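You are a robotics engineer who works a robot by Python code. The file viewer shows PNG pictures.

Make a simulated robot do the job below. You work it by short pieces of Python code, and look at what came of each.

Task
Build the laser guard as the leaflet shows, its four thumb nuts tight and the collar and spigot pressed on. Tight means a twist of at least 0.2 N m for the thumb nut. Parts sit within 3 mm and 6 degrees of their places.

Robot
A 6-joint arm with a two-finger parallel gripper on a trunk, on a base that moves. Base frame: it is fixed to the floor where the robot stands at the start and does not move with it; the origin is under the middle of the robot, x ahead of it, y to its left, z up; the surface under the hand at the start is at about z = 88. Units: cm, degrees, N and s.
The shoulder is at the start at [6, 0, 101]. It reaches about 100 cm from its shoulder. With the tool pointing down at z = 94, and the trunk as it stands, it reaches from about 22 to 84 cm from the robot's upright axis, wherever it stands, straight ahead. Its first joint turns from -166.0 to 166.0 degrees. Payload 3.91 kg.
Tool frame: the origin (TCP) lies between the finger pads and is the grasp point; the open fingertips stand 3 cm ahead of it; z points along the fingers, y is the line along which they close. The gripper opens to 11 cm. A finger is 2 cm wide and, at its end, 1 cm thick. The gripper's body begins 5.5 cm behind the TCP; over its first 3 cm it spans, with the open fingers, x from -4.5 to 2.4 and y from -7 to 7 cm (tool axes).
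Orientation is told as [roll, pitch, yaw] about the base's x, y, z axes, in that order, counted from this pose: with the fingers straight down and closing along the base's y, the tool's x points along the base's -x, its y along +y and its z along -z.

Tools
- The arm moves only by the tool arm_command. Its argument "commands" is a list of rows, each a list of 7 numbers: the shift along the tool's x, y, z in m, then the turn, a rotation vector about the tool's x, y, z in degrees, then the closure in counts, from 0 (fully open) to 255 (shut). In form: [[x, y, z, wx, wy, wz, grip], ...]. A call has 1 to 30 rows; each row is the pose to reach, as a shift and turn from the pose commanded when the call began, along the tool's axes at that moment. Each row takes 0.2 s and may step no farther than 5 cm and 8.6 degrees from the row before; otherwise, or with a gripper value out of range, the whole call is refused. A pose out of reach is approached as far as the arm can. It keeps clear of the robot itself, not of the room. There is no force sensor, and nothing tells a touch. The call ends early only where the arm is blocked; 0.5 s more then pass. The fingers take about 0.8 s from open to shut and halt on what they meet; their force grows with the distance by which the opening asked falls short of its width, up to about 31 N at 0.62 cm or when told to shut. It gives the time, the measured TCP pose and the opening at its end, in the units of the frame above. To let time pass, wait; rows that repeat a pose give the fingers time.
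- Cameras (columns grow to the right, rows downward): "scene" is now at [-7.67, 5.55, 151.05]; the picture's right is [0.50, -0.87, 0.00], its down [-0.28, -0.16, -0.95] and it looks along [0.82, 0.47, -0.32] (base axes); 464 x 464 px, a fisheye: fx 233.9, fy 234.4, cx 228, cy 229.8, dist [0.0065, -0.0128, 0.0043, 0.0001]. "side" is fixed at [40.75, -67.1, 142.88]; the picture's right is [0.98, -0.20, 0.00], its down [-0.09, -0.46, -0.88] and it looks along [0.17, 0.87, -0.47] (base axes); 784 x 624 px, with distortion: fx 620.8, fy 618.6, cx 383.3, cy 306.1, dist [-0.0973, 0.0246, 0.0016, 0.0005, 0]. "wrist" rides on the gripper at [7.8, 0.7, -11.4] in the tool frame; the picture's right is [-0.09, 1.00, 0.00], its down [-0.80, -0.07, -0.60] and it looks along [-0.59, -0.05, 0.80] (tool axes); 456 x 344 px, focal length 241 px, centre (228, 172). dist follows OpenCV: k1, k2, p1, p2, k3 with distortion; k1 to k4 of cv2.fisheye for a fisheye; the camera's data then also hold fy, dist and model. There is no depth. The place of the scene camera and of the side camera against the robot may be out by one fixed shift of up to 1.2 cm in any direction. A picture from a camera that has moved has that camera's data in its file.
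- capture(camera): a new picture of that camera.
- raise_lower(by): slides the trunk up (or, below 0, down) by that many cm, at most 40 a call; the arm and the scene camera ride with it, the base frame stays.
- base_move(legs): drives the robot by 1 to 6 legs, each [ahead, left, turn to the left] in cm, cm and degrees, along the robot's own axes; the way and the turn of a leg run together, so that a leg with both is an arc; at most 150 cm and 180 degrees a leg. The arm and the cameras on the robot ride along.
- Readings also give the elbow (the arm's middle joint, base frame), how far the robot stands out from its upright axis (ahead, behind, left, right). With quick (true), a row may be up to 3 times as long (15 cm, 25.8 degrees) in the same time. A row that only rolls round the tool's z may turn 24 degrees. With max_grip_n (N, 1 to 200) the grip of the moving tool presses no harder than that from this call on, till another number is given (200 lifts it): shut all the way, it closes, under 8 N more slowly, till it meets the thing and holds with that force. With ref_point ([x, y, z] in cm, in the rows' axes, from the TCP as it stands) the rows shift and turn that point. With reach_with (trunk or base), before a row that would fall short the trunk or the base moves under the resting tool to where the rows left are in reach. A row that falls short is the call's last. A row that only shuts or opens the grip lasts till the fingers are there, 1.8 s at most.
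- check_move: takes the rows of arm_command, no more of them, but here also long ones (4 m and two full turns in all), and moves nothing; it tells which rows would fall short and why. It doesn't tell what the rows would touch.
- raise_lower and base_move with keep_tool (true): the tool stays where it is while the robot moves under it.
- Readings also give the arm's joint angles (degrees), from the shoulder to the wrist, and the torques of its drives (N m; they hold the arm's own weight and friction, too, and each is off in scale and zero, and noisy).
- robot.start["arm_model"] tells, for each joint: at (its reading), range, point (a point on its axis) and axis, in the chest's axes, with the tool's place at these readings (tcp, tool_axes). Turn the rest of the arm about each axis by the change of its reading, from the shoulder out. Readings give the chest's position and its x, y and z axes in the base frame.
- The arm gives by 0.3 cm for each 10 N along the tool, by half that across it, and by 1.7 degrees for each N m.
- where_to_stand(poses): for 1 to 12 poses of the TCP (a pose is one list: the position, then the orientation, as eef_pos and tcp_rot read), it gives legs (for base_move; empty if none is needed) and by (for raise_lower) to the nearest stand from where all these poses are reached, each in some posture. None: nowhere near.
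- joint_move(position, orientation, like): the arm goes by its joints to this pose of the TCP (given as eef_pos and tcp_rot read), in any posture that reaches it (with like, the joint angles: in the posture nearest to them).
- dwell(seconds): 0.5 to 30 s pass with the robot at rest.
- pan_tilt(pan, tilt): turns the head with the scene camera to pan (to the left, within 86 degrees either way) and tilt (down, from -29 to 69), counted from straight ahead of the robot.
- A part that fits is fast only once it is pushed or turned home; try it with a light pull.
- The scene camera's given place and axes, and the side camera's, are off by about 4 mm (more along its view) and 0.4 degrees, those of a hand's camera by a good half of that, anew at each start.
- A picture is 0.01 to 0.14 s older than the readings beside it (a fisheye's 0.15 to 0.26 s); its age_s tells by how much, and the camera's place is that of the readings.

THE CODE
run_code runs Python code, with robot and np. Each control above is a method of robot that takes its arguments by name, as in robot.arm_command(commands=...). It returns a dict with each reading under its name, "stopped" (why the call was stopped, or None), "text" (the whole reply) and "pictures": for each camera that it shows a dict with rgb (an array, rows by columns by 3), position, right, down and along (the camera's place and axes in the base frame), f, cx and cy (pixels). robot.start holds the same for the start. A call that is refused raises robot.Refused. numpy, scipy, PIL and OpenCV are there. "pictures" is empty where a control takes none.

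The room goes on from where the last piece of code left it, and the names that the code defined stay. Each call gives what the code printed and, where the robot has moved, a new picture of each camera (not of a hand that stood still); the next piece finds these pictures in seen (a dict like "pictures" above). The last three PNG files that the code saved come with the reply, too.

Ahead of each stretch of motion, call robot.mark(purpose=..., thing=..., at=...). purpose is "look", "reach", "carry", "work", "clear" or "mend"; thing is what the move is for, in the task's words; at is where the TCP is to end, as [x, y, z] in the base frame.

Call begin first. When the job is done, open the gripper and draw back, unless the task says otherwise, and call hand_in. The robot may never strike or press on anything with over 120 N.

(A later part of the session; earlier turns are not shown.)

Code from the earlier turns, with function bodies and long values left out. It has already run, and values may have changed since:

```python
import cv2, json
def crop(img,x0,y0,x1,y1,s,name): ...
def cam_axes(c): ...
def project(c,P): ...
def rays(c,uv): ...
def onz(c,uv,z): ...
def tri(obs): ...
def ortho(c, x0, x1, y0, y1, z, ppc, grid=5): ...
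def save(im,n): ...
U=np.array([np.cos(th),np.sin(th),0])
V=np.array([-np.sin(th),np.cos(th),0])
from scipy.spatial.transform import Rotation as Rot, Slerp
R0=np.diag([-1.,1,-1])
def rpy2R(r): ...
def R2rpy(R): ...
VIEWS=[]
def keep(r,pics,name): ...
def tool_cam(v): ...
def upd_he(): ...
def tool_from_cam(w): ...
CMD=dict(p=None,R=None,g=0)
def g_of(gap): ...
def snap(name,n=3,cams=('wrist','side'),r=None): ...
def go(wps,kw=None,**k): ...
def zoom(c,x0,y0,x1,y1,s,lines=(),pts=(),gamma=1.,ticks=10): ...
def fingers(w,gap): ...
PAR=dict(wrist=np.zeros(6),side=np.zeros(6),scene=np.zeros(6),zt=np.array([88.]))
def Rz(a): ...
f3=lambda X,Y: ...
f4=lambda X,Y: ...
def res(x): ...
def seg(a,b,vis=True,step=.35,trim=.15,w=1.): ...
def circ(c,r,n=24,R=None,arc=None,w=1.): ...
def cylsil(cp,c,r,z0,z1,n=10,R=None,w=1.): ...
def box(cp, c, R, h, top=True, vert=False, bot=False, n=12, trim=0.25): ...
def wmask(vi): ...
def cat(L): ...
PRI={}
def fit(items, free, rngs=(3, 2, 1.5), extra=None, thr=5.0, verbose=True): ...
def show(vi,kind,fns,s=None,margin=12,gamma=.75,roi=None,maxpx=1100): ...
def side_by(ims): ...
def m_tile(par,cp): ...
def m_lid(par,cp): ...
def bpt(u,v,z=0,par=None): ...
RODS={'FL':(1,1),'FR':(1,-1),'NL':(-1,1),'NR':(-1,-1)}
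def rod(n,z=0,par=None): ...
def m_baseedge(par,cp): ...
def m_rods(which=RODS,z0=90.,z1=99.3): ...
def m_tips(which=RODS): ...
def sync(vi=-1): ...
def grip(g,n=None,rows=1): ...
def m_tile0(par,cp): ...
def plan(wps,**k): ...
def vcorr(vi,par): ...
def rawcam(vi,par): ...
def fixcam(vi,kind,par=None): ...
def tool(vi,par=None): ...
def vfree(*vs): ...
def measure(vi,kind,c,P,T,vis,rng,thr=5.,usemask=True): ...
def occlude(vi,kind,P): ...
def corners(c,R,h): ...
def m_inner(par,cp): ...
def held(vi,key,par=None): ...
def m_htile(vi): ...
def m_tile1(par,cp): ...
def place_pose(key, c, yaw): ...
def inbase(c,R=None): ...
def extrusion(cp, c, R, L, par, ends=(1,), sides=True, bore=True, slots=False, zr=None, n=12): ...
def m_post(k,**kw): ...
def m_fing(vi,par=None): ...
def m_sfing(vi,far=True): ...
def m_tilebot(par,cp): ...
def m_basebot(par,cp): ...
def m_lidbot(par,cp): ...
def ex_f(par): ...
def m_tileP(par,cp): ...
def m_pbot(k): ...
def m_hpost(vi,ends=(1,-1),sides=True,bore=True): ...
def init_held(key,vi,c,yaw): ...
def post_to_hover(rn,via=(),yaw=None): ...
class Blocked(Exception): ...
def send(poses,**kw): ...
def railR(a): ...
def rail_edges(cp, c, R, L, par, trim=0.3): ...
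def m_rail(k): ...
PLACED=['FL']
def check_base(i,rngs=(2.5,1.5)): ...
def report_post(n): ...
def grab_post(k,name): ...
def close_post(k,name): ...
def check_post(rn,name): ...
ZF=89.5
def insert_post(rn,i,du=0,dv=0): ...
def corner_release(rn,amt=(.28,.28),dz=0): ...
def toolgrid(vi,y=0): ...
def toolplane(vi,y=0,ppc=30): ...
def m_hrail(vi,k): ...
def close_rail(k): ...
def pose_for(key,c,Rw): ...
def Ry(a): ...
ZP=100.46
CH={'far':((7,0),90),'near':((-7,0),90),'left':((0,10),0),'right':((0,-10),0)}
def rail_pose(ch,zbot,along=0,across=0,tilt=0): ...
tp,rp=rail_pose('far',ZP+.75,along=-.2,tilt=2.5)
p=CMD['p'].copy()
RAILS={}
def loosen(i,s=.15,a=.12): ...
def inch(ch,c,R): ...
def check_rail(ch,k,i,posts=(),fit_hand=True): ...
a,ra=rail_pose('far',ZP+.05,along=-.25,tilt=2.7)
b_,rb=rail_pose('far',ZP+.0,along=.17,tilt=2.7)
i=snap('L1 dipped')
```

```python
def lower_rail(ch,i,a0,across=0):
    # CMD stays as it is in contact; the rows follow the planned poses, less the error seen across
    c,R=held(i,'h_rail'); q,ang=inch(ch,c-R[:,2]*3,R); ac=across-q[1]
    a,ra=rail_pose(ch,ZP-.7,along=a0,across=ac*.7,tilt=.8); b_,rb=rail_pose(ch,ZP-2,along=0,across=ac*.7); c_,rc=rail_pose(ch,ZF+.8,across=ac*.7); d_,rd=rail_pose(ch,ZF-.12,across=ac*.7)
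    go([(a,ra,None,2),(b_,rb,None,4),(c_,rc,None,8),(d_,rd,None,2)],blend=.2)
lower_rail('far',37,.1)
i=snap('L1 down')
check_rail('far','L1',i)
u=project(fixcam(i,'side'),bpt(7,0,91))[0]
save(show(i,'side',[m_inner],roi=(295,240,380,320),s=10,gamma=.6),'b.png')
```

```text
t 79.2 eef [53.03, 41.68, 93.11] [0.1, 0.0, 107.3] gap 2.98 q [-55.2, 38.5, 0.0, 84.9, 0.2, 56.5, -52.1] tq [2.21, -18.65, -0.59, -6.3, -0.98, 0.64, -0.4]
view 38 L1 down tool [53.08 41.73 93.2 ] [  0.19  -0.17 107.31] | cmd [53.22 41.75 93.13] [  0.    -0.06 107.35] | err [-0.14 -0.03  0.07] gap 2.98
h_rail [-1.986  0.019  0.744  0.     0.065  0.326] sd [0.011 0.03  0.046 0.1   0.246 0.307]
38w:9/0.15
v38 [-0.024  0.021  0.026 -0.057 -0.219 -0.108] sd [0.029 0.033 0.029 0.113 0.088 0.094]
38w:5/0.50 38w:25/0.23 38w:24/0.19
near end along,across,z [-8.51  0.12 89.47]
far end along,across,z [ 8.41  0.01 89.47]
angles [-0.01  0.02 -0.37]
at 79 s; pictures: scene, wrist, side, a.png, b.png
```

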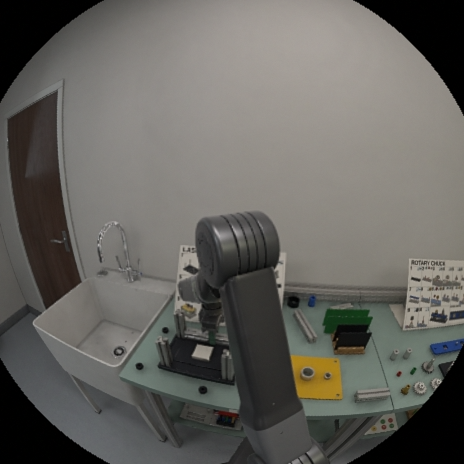

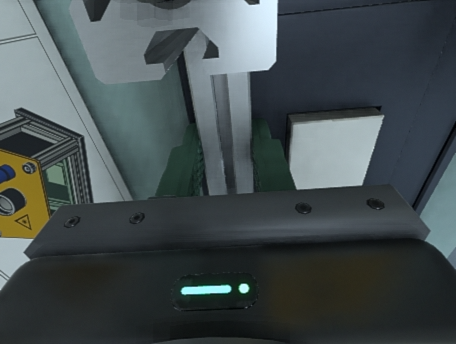

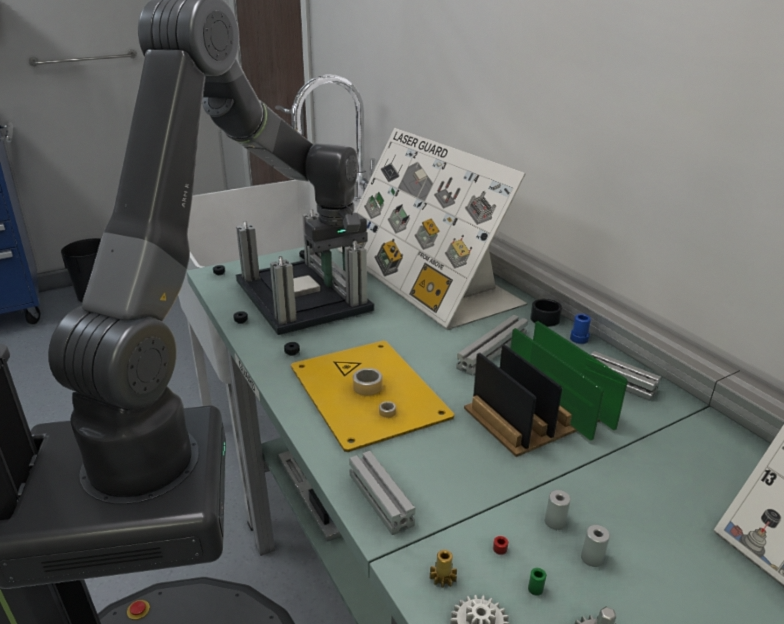

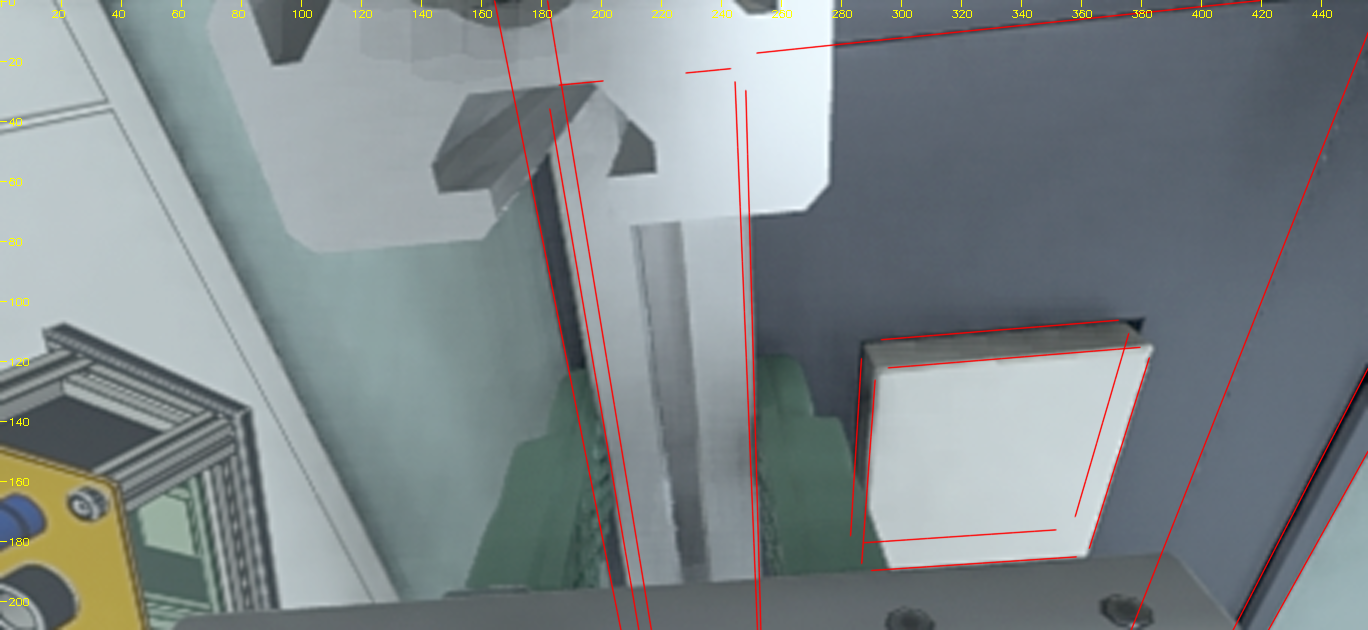

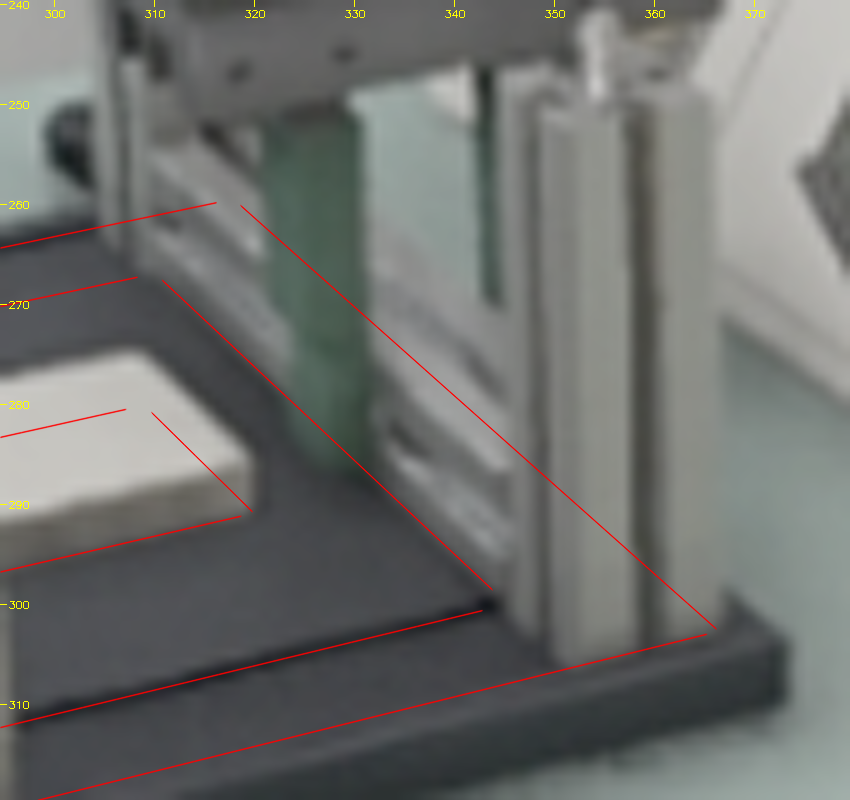

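```python
robot.mark(purpose='clear',thing='long rail',at=[53.1,41.7,106])
grip(g_of(4.8)); i=snap('L1 released')
PAR['L1'][:4]=[*bpt(7,0)[:2],107.2,92.48]; RAILS['far']='L1'
sd=fixcam(i,'side'); w31=fixcam(31,'wrist'); w2=fixcam(2,'wrist')
save(zoom(sd,440,280,680,470,6,gamma=.7),'a.png')
save(side_by([zoom(w31,0,80,170,225,6,gamma=.7),zoom(fixcam(26,'wrist'),0,150,130,215,5,gamma=.7)]),'b.png')
save(zoom(fixcam(i,'wrist'),150,50,300,200,6,gamma=.7),'c.png')
```

```text
t 80.0 eef [53.1, 41.8, 93.18] [0.2, 0.0, 107.3] gap 4.78 q [-55.3, 38.5, 0.0, 84.7, 0.3, 56.8, -52.1] tq [2.14, -17.31, -0.45, -5.39, -0.86, 0.61, -0.34]
view 39 L1 released tool [53.14 41.78 93.13] [  0.21  -0.05 107.3 ] | cmd [53.22 41.75 93.13] [  0.    -0.06 107.35] | err [-0.08  0.03 -0.  ] gap 4.78
at 80 s; pictures: scene, wrist, side, a.png, b.png, c.png
```

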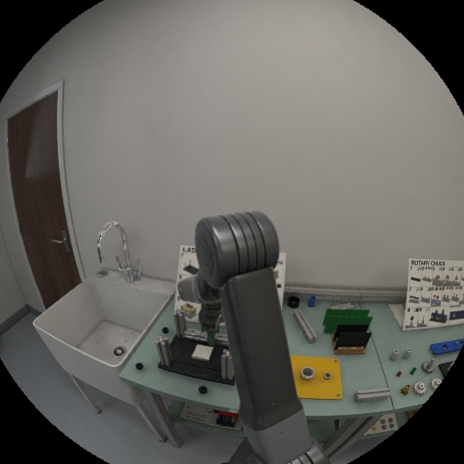

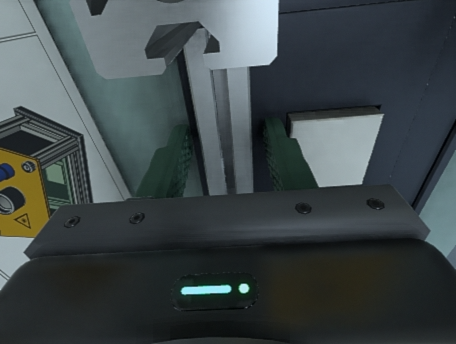

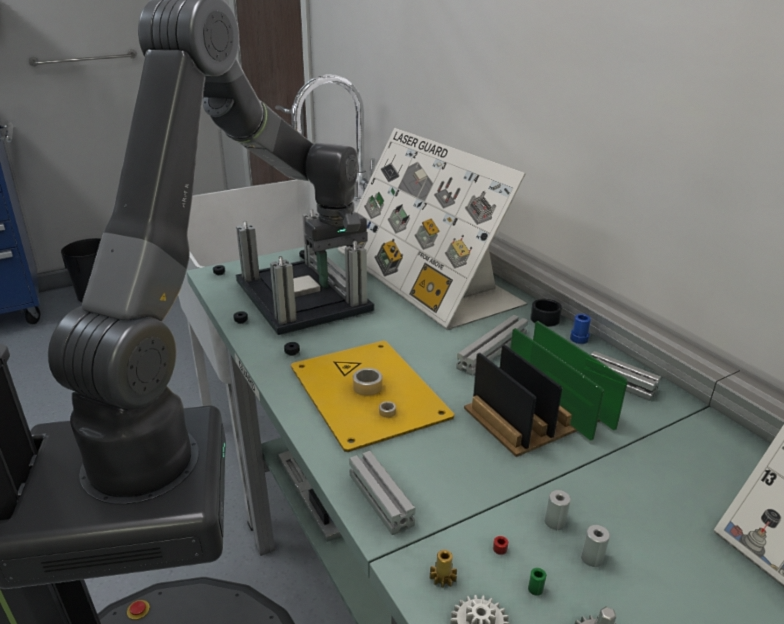

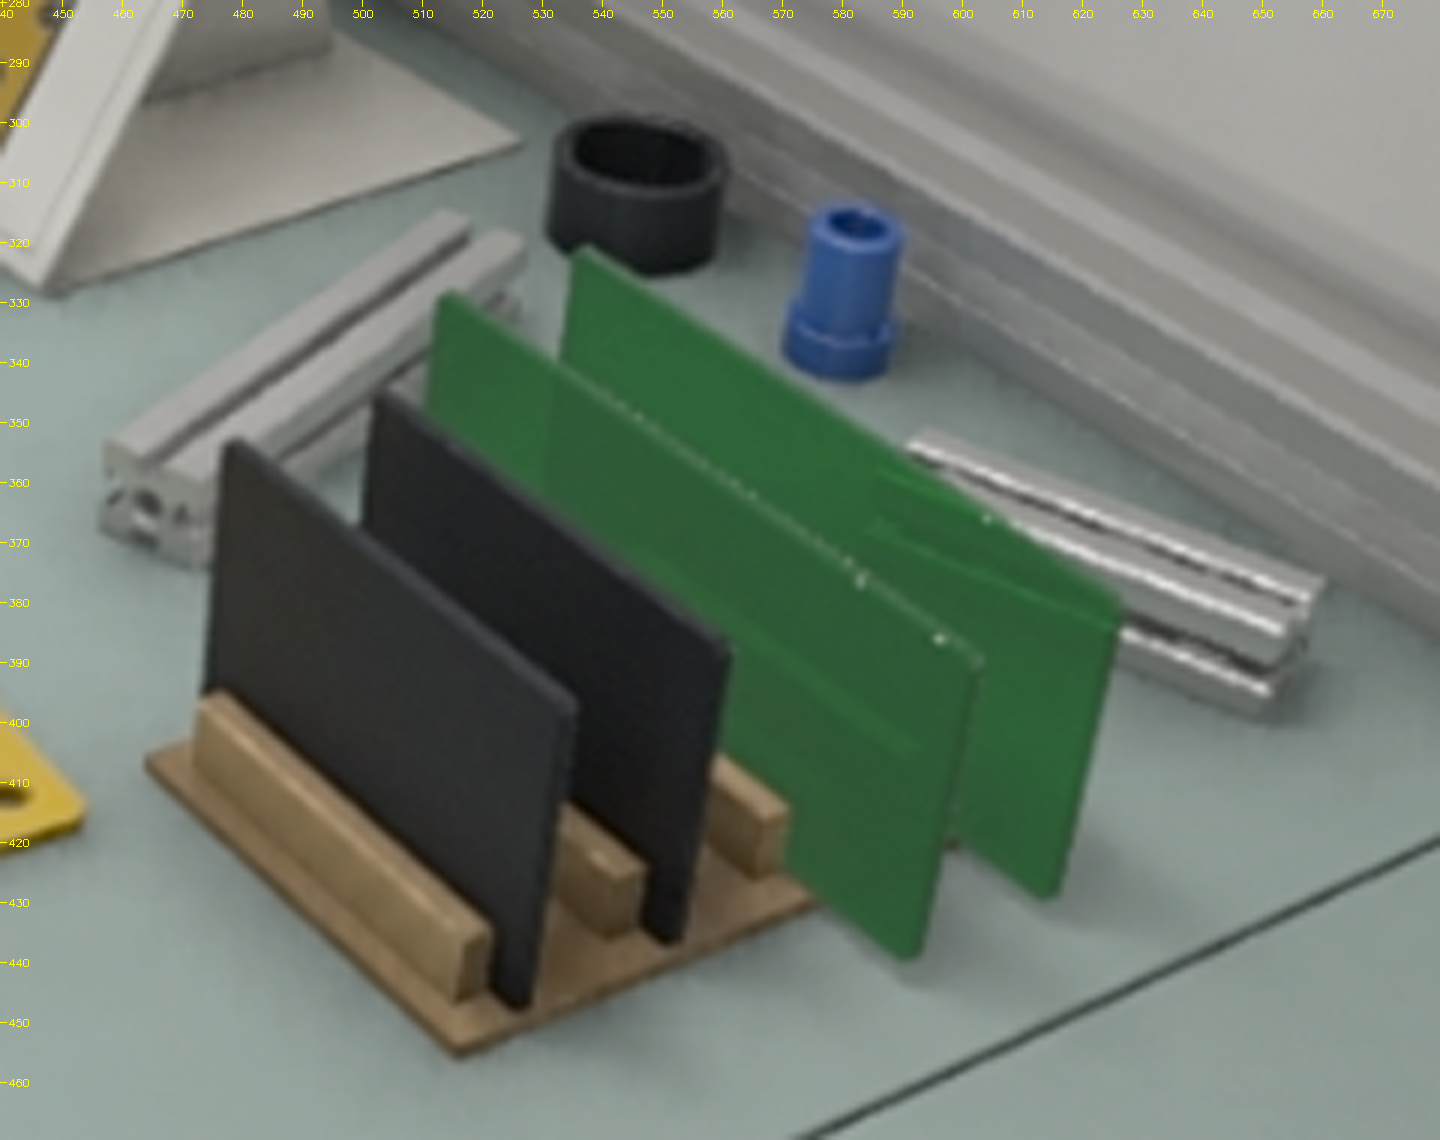

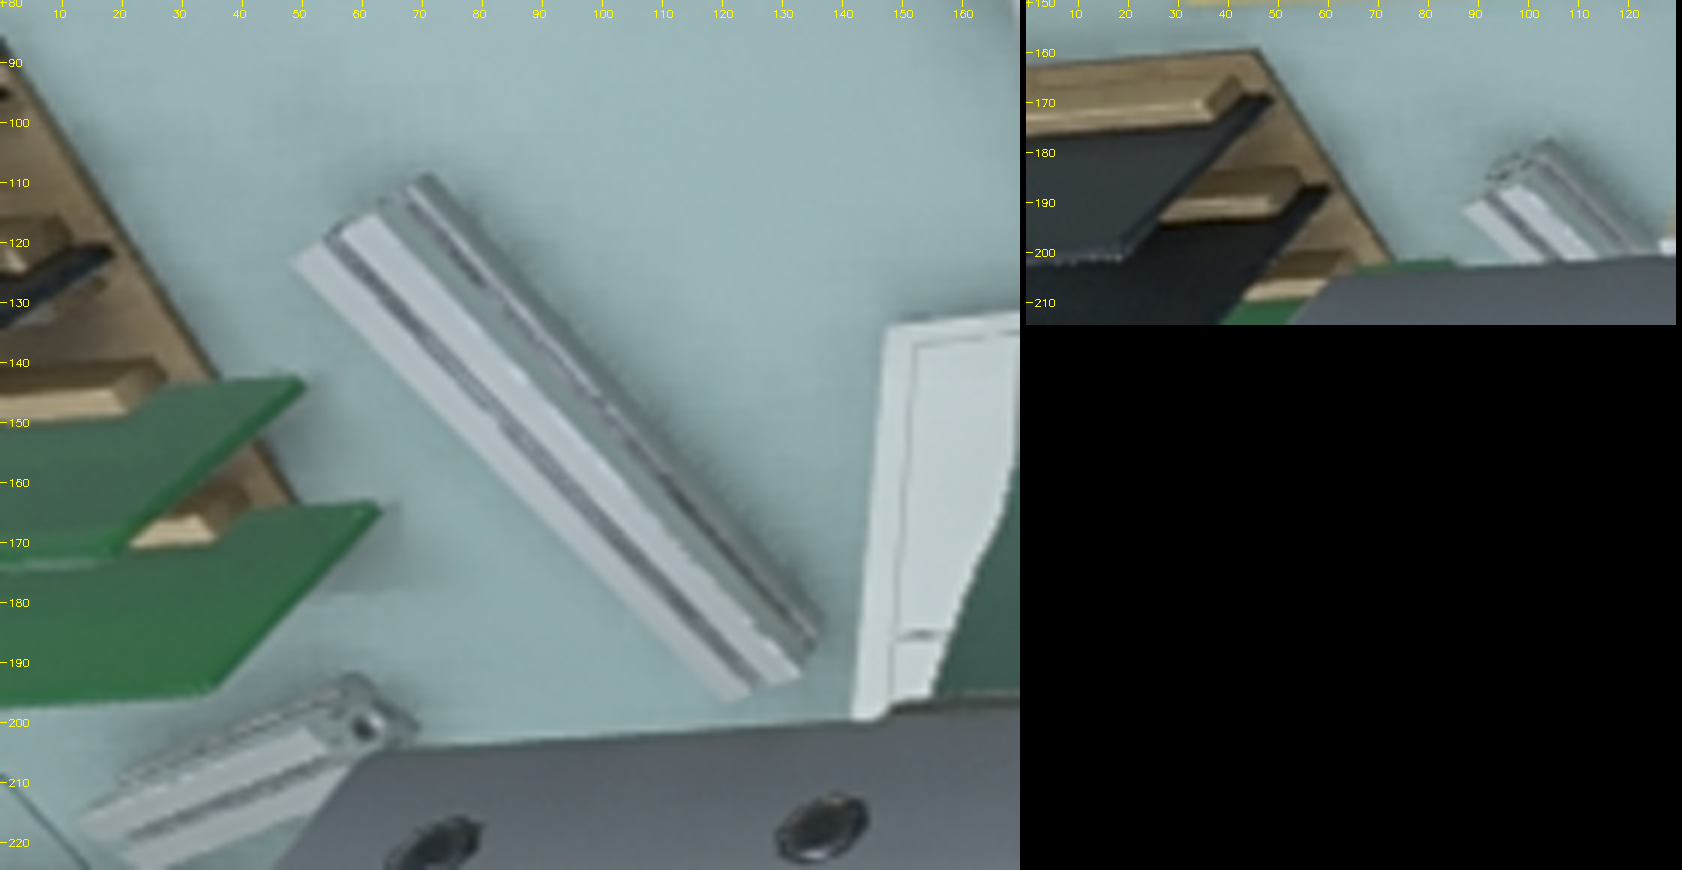

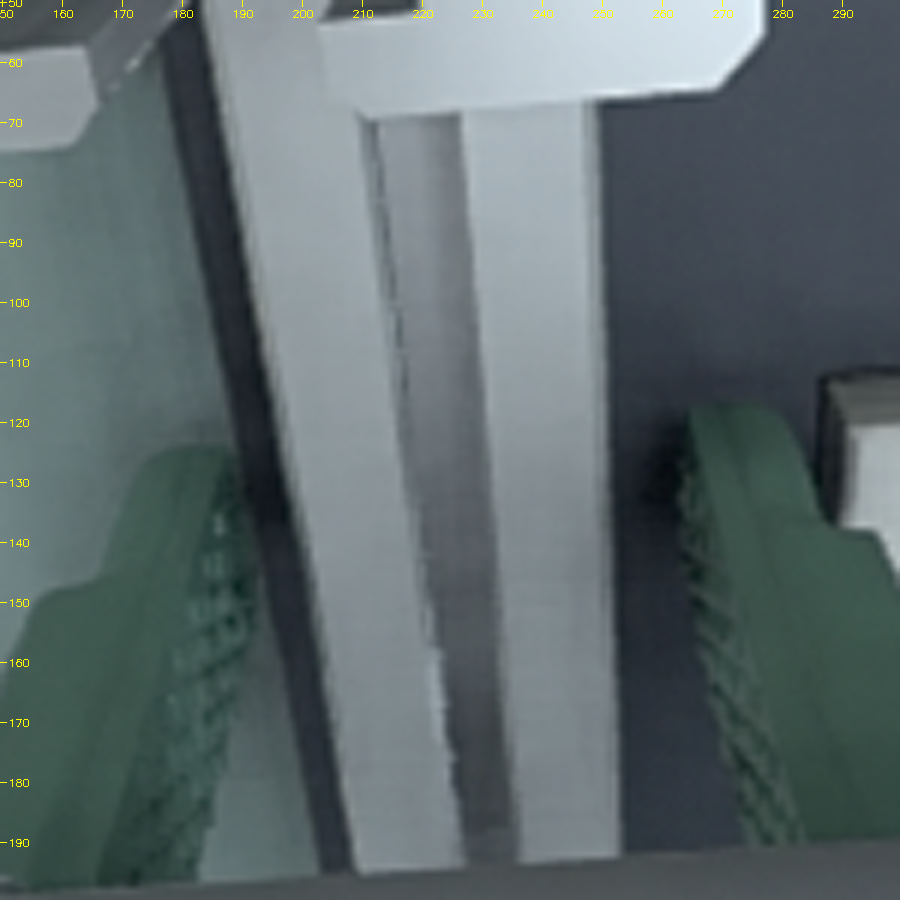

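```python
def railinit(k,a,b_):
    d=b_-a; PAR[k]=np.array([*((a+b_)/2)[:2],np.degrees(np.arctan2(d[1],d[0])),90.88,np.linalg.norm(d[:2])]); print(k,PAR[k].round(2))
q=onz(w31,[[48,123],[62.5,114.5],[121.5,196.5],[133.5,192]],90.88); railinit('L2',q[:2].mean(0),q[2:].mean(0))
fit([(31,'wrist',m_rail('L2')),(2,'wrist',m_rail('L2')),(39,'side',m_rail('L2'))],dict(L2=[0,1,2,4]),rngs=(2,1.5))
q=onz(sd,[[592,351],[585.5,357.5],[660.5,376.5],[655,385]],90.88); print(q)
q2=onz(w31,[[12.5,216.5],[51,201],[23,224]],90.88); print(q2)
BU=lambda p:(round(float(p@U),1),round(float(p@V),1),round(float(p[2]),1))
print('green1 top L',tri([(sd,[514,328.5]),(w31,[17.5,172.5])]),'bot L',onz(w31,[49,143.5],88.3))
print('green2 top L',tri([(sd,[537,320.8]),(w31,[35,194.5])]),'bot L',onz(w31,[62,164.5],88.3))
print('black1 top L',tri([(sd,[478.5,352.8]),(fixcam(26,'wrist'),[19,200.5])]))
for n,uv in(('g1R',[602.5,389]),('g2R',[626.5,379.5]),('b1R',[534.5,397]),('b2R',[560.5,388]),('b2L',[503.5,344.5])): print(n,onz(sd,uv,96.9).round(2))
for n,uv in(('g1R',[591,439.5]),('g2R',[614,429.5]),('b1R',[526,447.5]),('b2R',[551.5,437])): print(n,'bottom',onz(sd,uv,88.3).round(2))
print('rack',onz(sd,[[463.8,406.5],[516,454],[599,420]],88.3).round(1))
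A=onz(sd,[[447.2,327.5],[337.3,248.2]],88.0); print('leaflet bottom',A,[BU(a) for a in A])
sc3=fixcam(3,'scene')
print('leaflet top R',tri([(sd,[525,173]),(fixcam(0,'scene'),[130+777/5,230+46/5])]))
for uv in([525,173],[394.3,127.4]):
    d=rays(sd,uv)[0]; a=A[0] if uv[0]>500 else A[1]; e=(A[1]-A[0])/np.linalg.norm(A[1]-A[0]); t=((a-sd['position'])@e)/(d@e); print('top',(sd['position']+d*t).round(1),BU(sd['position']+d*t))
print('collar',onz(sd,[546.3,305],90.9),'spigot',onz(sd,[582,316.7],92.3))
D=onz(sd,[[560,318.5],[679,387]],87.9); print('duct foot',D,[BU(a) for a in D])
save(zoom(sd,470,220,784,440,4,gamma=.9),'a.png')
save(ortho(sd,60,110,-20,45,87.9,18),'b.png')
```

```text
L2 [75.51 15.46 37.19 90.88 16.92]
L2 [75.668 15.241 37.211 90.88  16.988] sd [0.019 0.018 0.168 0.043]
31w:34/0.29 2w:27/0.33 39s:39/0.13
[[89.43123253  7.42922394 90.88      ]
 [87.4716112   5.86771222 90.88      ]
 [96.24623369 -1.37187399 90.88      ]
 [94.13289    -3.18896379 90.88      ]]
[[93.82036892 -2.73962447 90.88      ]
 [87.34477387  5.98145368 90.88      ]
 [95.86252724 -1.28633403 90.88      ]]
green1 top L (array([75.31373526,  7.13513162, 96.82525103]), [array([ 0., -0.]), array([ 0., -0.])]) bot L [[75.56141479  6.62865209 88.3       ]]
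green2 top L (array([79.55403012,  8.49584284, 96.85700626]), [array([-0.4,  0.4]), array([-0.1,  0.6])]) bot L [[79.85694436  7.99135315 88.3       ]]
black1 top L (array([67.81368642,  1.6765309 , 96.82767917]), [array([-0.,  0.]), array([-0.,  0.])])
g1R [[80.64 -9.95 96.9 ]]
g2R [[84.88 -8.66 96.9 ]]
b1R [[71.28 -9.75 96.9 ]]
b2R [[75.37 -8.62 96.9 ]]
b2L [[72.03  2.98 96.9 ]]
g1R bottom [[80.71 -9.7  88.3 ]]
g2R bottom [[84.91 -8.44 88.3 ]]
b1R bottom [[71.36 -9.36 88.3 ]]
b2R bottom [[75.63 -8.07 88.3 ]]
rack [[ 66.    0.9  88.3]
 [ 69.6 -10.3  88.3]
 [ 83.9  -6.1  88.3]]
leaflet bottom [[70.34923862 24.02200545 88.        ]
 [55.98853529 64.27842491 88.        ]] [(74.3, 2.8, 88.0), (72.1, 45.5, 88.0)]
leaflet top R (array([ 84.94496966,  29.80165379, 114.62155998]), [array([ 1.4, -4. ]), array([-0.1,  1.6])])
top [ 84.4  29.  114.2] (89.2, 3.6, 114.2)
top [ 70.3  69.4 114.1] (87.3, 46.3, 114.1)
collar [[88.83875263 23.5757194  90.9       ]] spigot [[91.80271787 15.92554931 92.3       ]]
duct foot [[ 91.86293385  23.30830783  87.9       ]
 [100.6551935   -0.81545492  87.9       ]] [(94.7, -4.1, 87.9), (96.2, -29.7, 87.9)]
at 80 s; pictures: a.png, b.png
```

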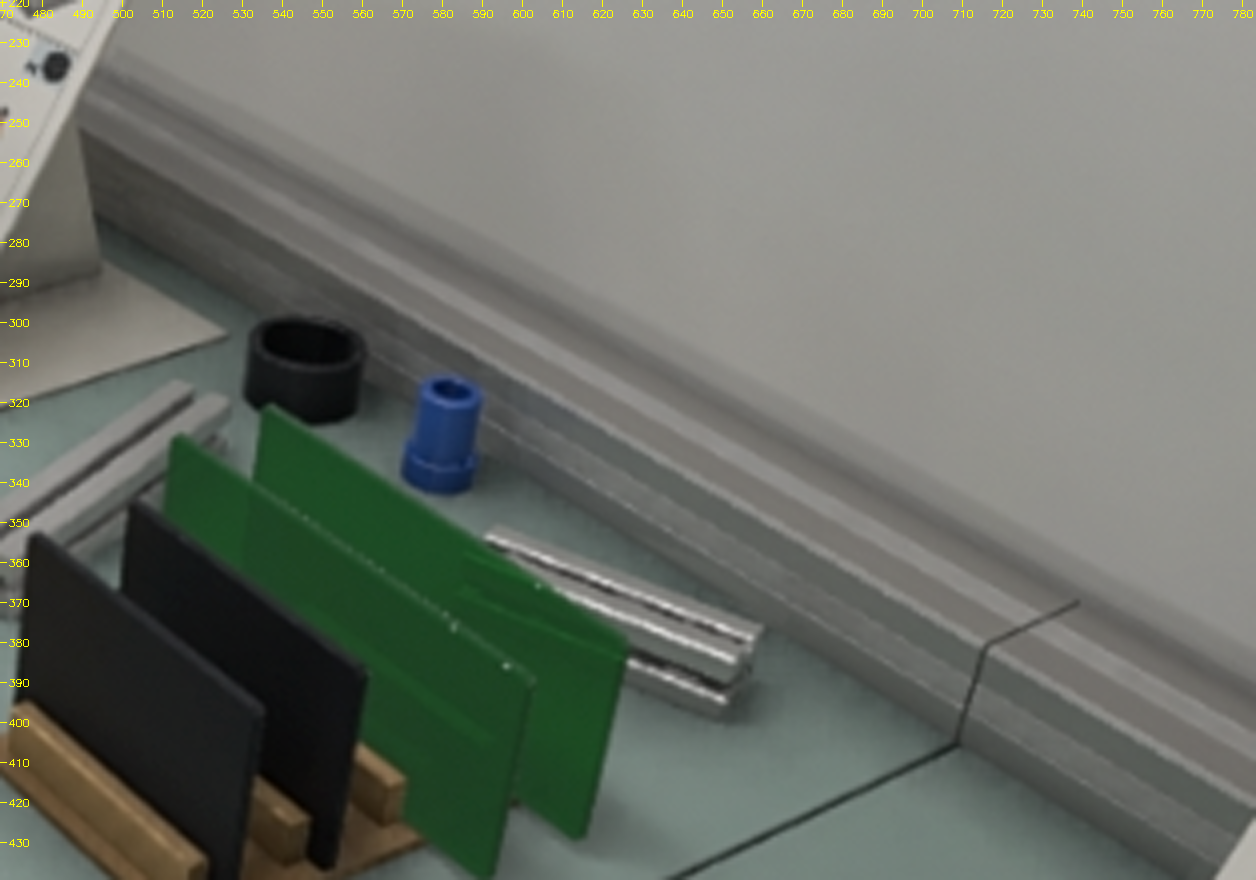

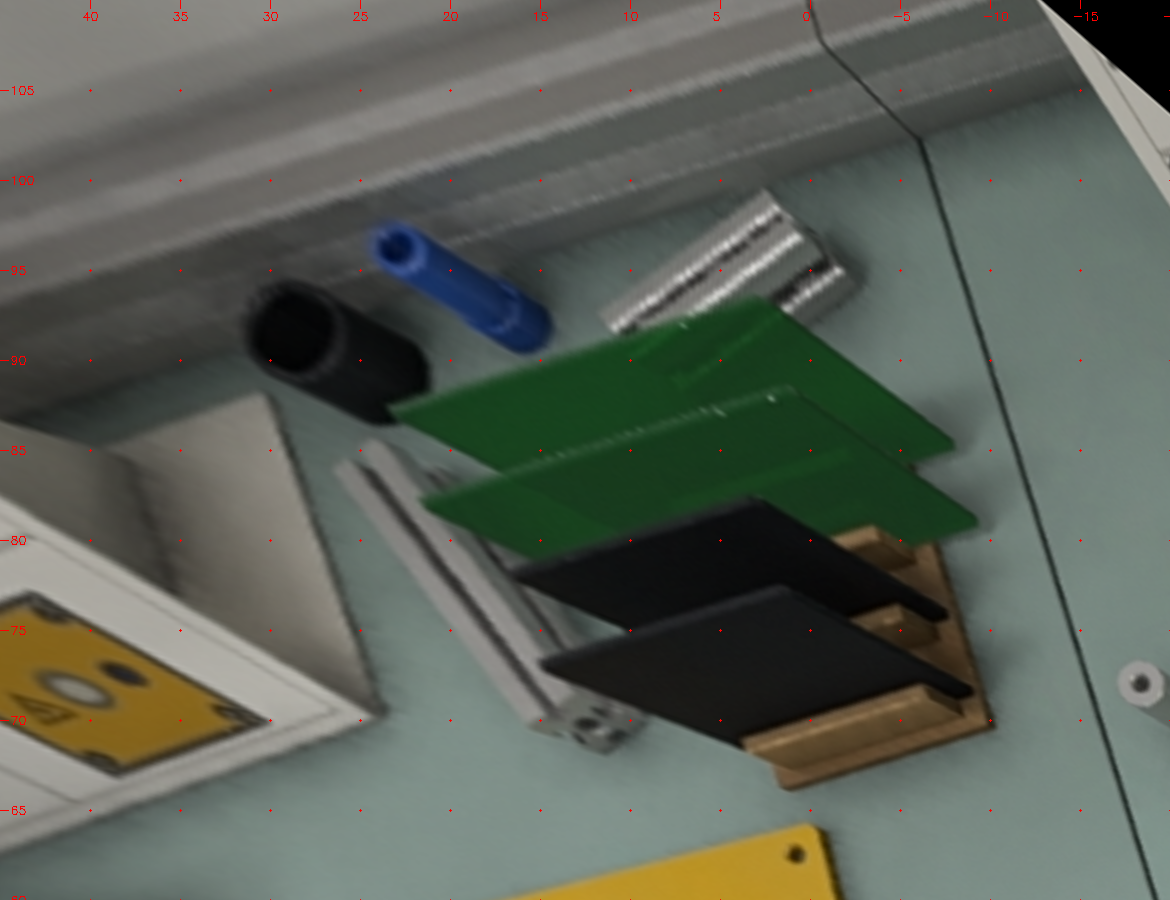

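```python
sync(39); r2=PAR['L2']; r2[4]=16.92; g=np.array([r2[0],r2[1],0])-Rz(r2[2])@[2.0,0,0]; p=CMD['p'].copy()
robot.mark(purpose='reach',thing='long rail',at=[g[0],g[1],92.0])
go([([p[0],p[1],107],None,None,16),([66,21,106],52,g_of(5.2)),(g+[0,0,103],r2[2],None),(g+[0,0,94.6],r2[2],None,10)],blend=[2,6,3],w=40)
i=snap('L2 hover')
fit([(i,'wrist',m_rail('L2'))],dict(L2=[0,1,2]),rngs=(4,2,1.5))
print((np.array([*PAR['L2'][:2],PAR['L2'][3]])-tool(i)[0])@tool(i)[1])
save(show(i,'wrist',[m_rail('L2')],roi=(0,0,456,215),s=3),'a.png')
save(zoom(fixcam(i,'side'),440,220,600,380,6,gamma=.7),'b.png')
```

```text
t 85.0 eef [73.93, 14.18, 94.43] [0.3, 0.1, 37.3] gap 5.17 q [-16.9, 42.7, 0.0, 74.4, 0.2, 63.0, -20.4] tq [2.2, -20.03, -0.73, -6.42, -0.97, 0.66, -0.33]
view 40 L2 hover tool [73.99 14.15 94.41] [ 0.21  0.14 37.29] | cmd [74.07 14.03 94.6 ] [ 0.    0.   37.21] | err [-0.09  0.12 -0.19] gap 5.17
L2 [75.671 15.269 36.759 90.88  16.92 ] sd [0.009 0.011 0.128]
40w:34/0.35
[-2.02516327 -0.14549166  3.52429194]
at 85 s; pictures: scene, wrist, side, a.png, b.png
```

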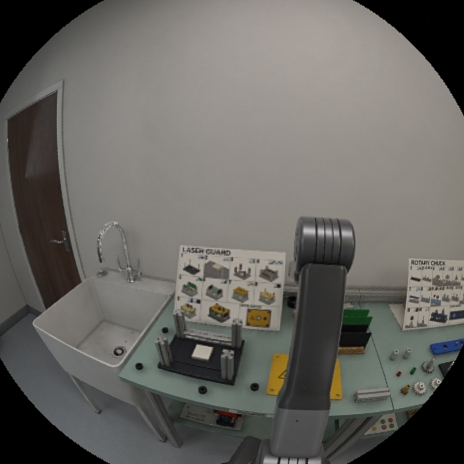

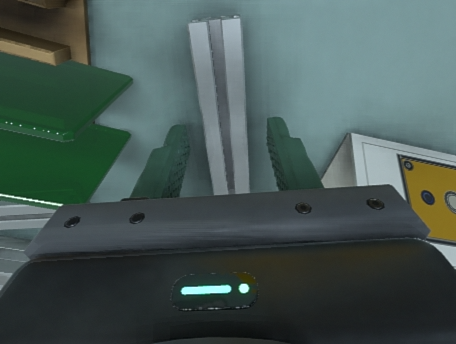

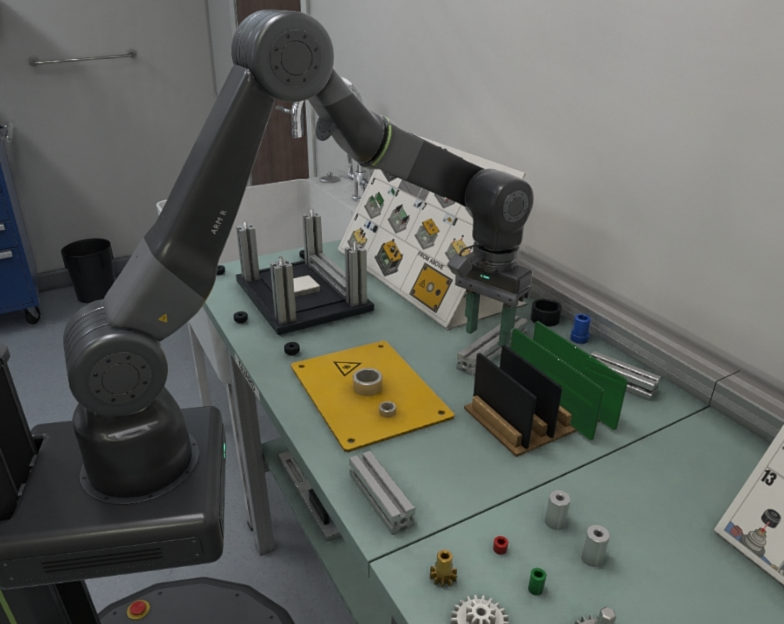

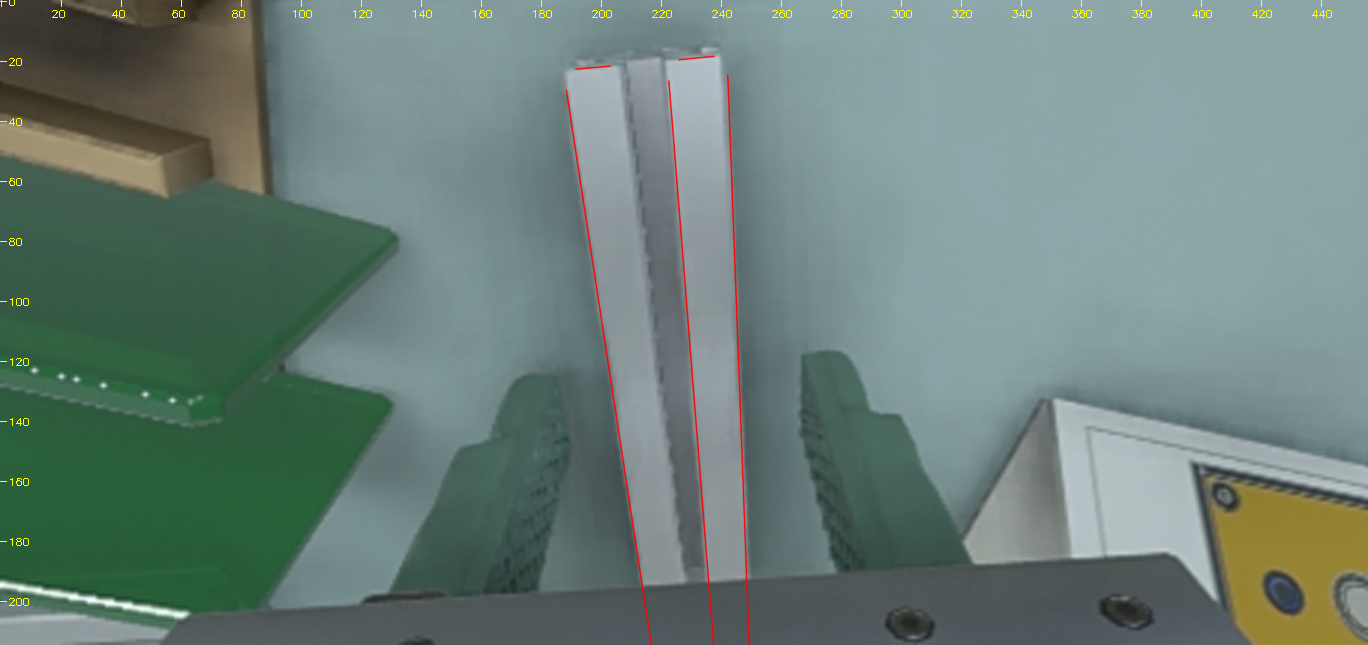

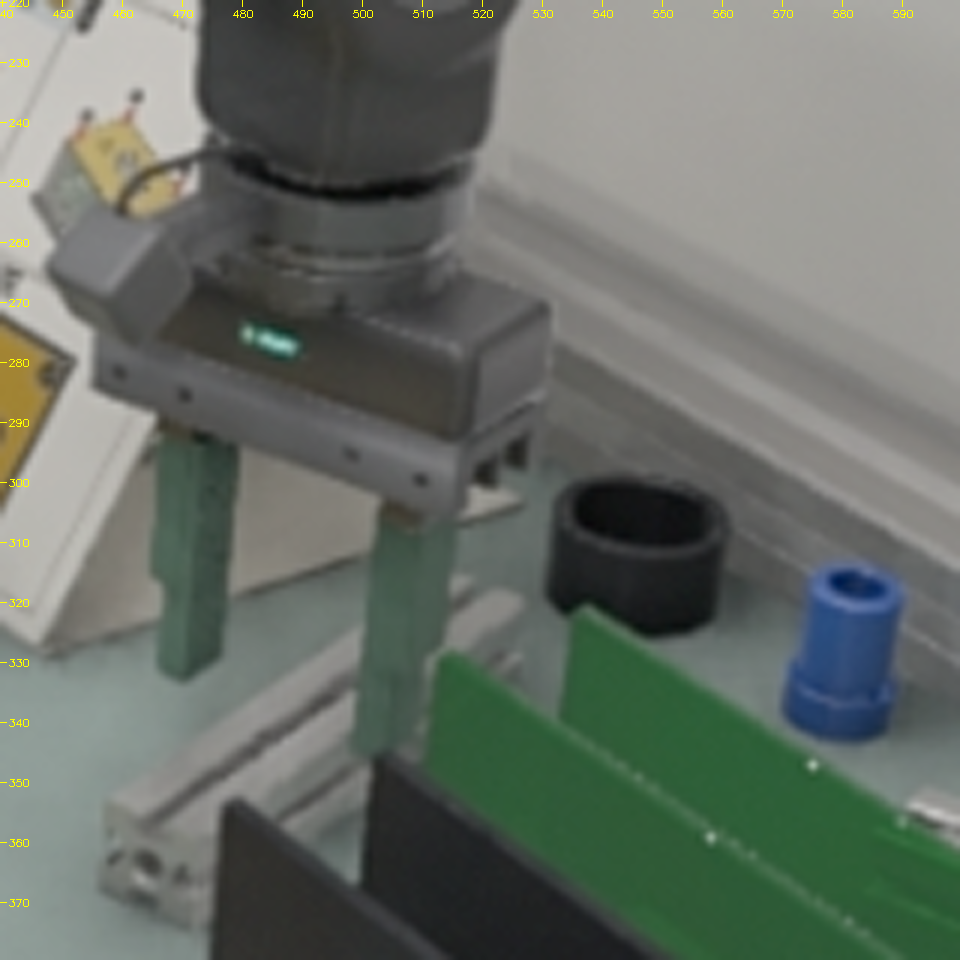

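```python
sync(40); r2=PAR['L2']; r2[2]=37.0; g=np.array([r2[0],r2[1],0])-Rz(r2[2])@[2.0,0,0]
go([(g+[0,0,92.08],r2[2],None)],v=5)
close_rail('L2')
tp,rp=rail_pose('near',ZP+.75,along=-.2,tilt=2.5); print(tp,rp)
robot.mark(purpose='carry',thing='long rail',at=list(rail_pose('near',ZF)[0].round(1)))
p=CMD['p'].copy()
go([(p+[0,0,9],None,None,14),([66,17,108],45,None),(tp+[0,0,3.0],rp,None),(tp,rp,None,4)],blend=[3,6,1.5],w=38)
i=snap('L2 over channel')
check_rail('near','L2',i,posts=['NR'])
```

```text
t 86.1 eef [74.14, 14.1, 92.17] [-0.3, -0.2, 36.9] gap 5.17 q [-17.1, 44.5, 0.0, 75.7, -0.2, 59.4, -19.5] tq [1.39, -19.95, -0.86, -5.67, -0.94, 0.51, -0.28]
t 87.0 eef [74.15, 14.1, 92.2] [-0.2, -0.1, 36.9] gap 2.95 q [-17.0, 44.5, 0.0, 75.6, -0.2, 59.6, -19.6] tq [2.35, -20.32, -0.59, -5.87, -0.96, 0.61, -0.29]
view 41 L2 gripped tool [74.09 14.09 92.11] [-0.22 -0.07 36.82] | cmd [74.07 14.07 92.08] [ 0.  0. 37.] | err [0.01 0.02 0.03] gap 2.95
h_rail [-1.894 -0.004  1.224  0.003  0.005  0.175] sd [0.007 0.016 0.043 0.1   0.24  0.143]
41w:24/0.21
[ 39.75559276  37.731169   105.51243361] [  0.0104244    2.49482621 107.41190956]
t 91.5 eef [39.88, 37.71, 105.49] [-0.2, 2.6, 107.3] gap 2.95 q [-68.7, 16.7, 0.0, 94.7, -2.1, 70.5, -37.9] tq [2.57, -10.21, -0.75, -7.83, -1.22, 0.57, -0.33]
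view 42 L2 over channel tool [ 39.9   37.65 105.63] [ -0.32   2.63 107.44] | cmd [ 39.76  37.73 105.51] [  0.01   2.49 107.41] | err [ 0.15 -0.08  0.12] gap 2.95
h_rail [-1.88   0.002  1.164  0.006  0.204  0.056] sd [0.007 0.018 0.044 0.1   0.242 0.161]
42w:24/0.27
v42 [ 0.044 -0.06  -0.189 -0.026 -0.068  0.023] sd [0.038 0.053 0.041 0.106 0.087 0.09 ]
42w:10/0.15 42w:21/0.09 42w:27/0.16 42w:3/0.26
near end along,across,z [ -8.88  -0.2  101.61]
far end along,across,z [  8.02  -0.15 100.76]
angles [-0.39  2.88  0.16]
at 92 s; pictures: scene, wrist, side, c.png, a.png, b.png
```

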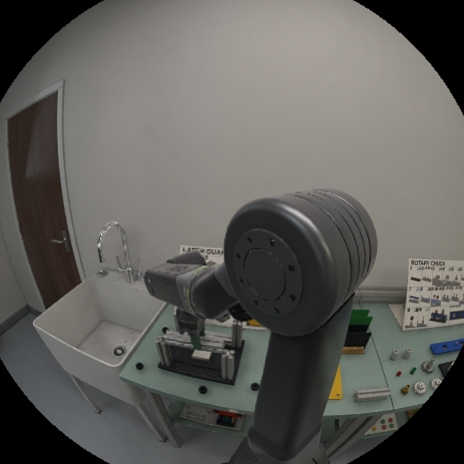

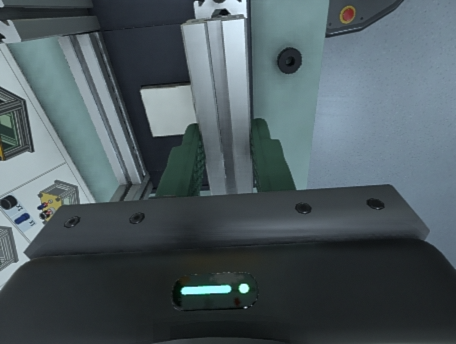

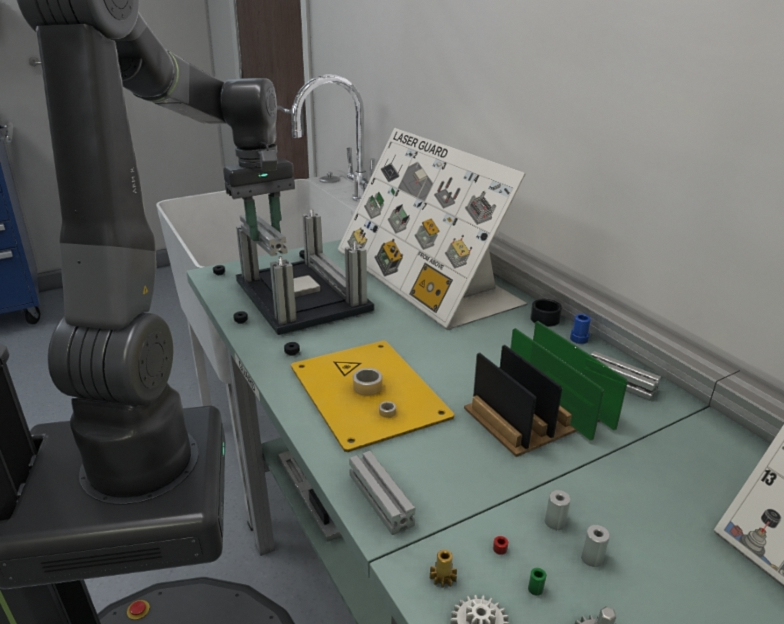

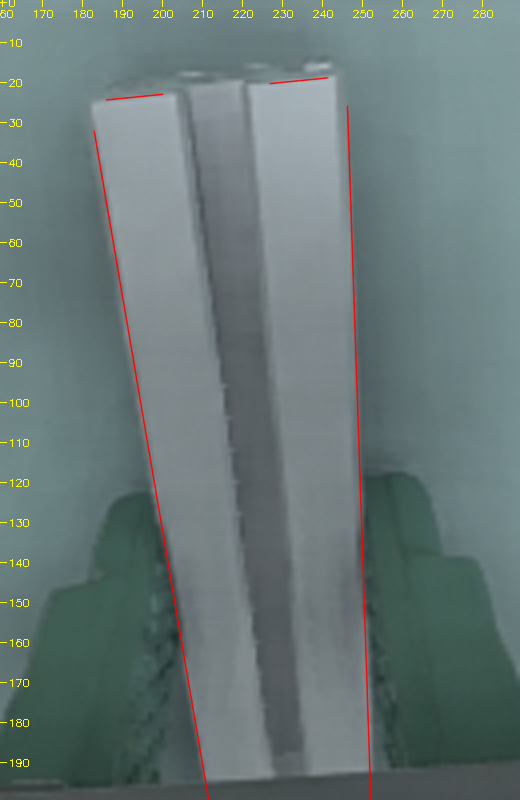

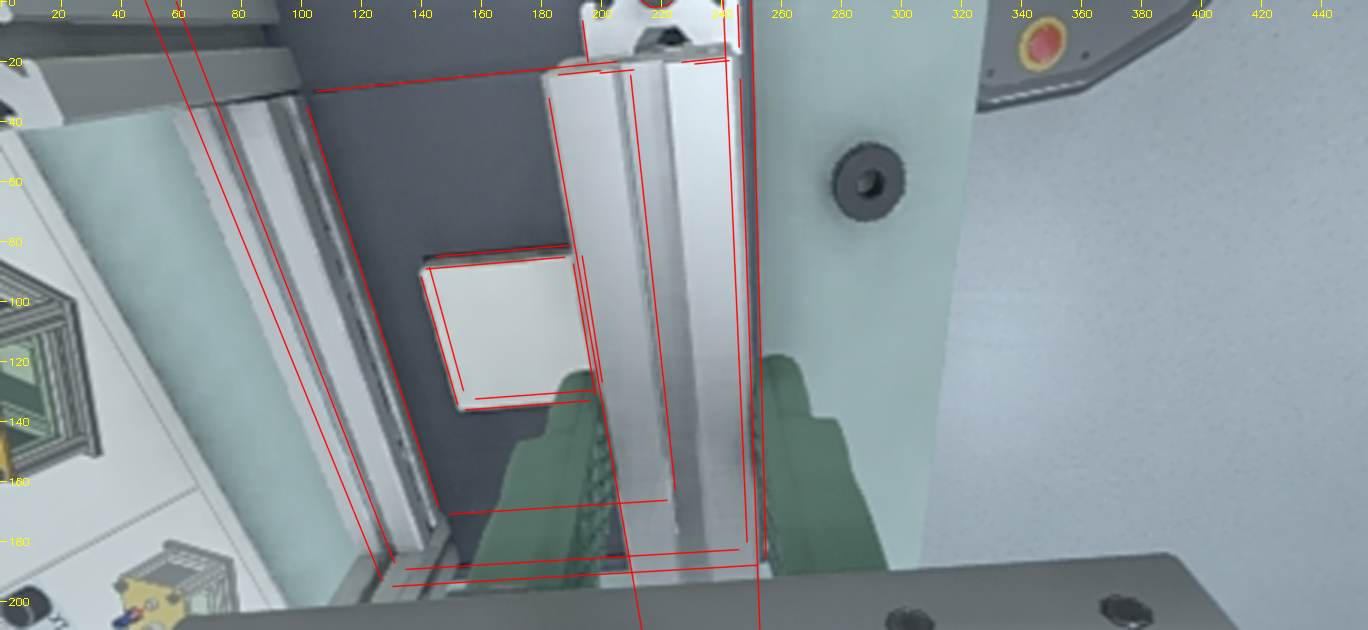

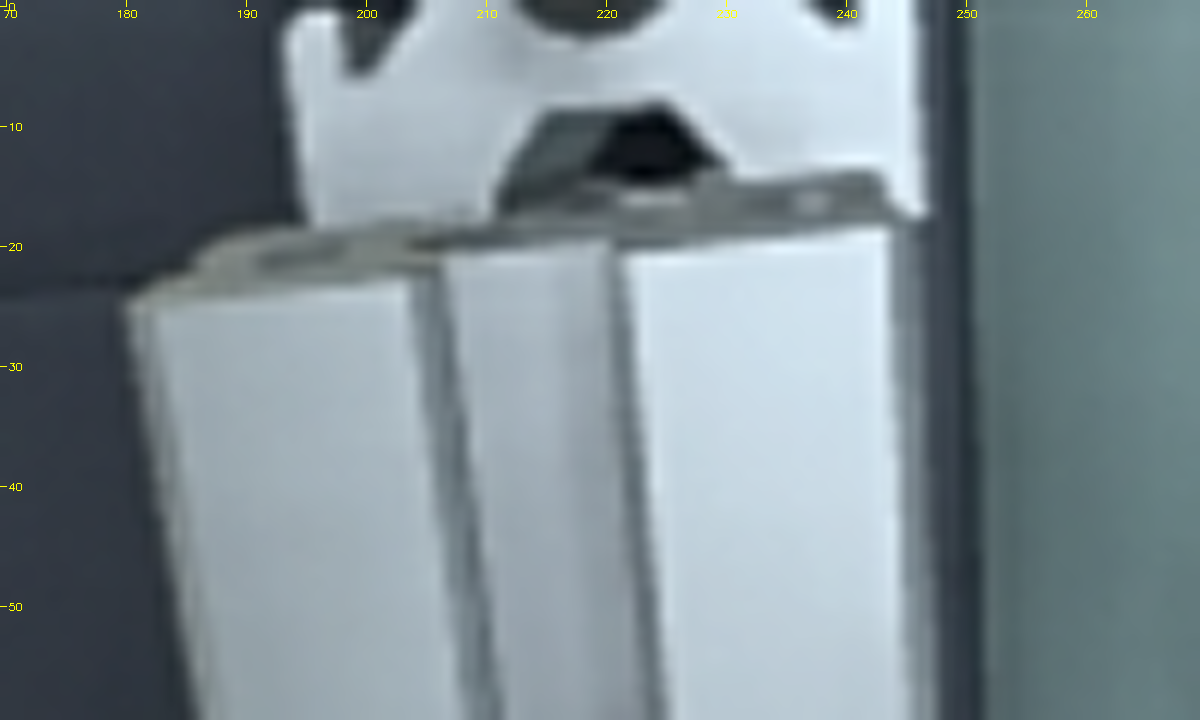

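```python
PAR['h_rail'][2]=1.2; PRI['h_rail']=(PAR['h_rail'].copy(),np.array([.5,.05,.01,.1,.25,.4]))
sync(42)
a,ra=rail_pose('near',ZP+.05,along=-.25,tilt=2.7); b_,rb=rail_pose('near',ZP+.0,along=.15,tilt=2.7)
go([(a,ra,None),(b_,rb,None)],v=1.6,blend=.1)
i=snap('L2 dipped')
check_rail('near','L2',i,posts=['NR'])
```

```text
t 92.8 eef [39.56, 38.09, 105.0] [-0.1, 2.5, 107.3] gap 2.95 q [-69.3, 17.4, 0.0, 95.0, -1.8, 69.5, -37.3] tq [1.12, -10.58, -0.8, -8.36, -1.1, 0.5, -0.28]
view 43 L2 dipped tool [ 39.69  38.09 104.88] [ -0.3    2.51 107.33] | cmd [ 39.65  38.09 104.74] [  0.01   2.5  107.29] | err [0.04 0.   0.14] gap 2.95
h_rail [-1.881 -0.008  1.197  0.013  0.353  0.136] sd [0.006 0.017 0.01  0.1   0.247 0.156]
43w:24/0.29
v43 [-0.053 -0.11  -0.006  0.102  0.099  0.139] sd [0.032 0.023 0.045 0.066 0.088 0.075]
43w:1/0.63 43w:26/0.14 43w:41/0.14 43w:9/0.10
near end along,across,z [ -8.37   0.03 101.02]
far end along,across,z [  8.53   0.06 100.21]
angles [-0.25  2.74  0.1 ]
at 93 s; pictures: scene, wrist, side, a.png, b.png
```

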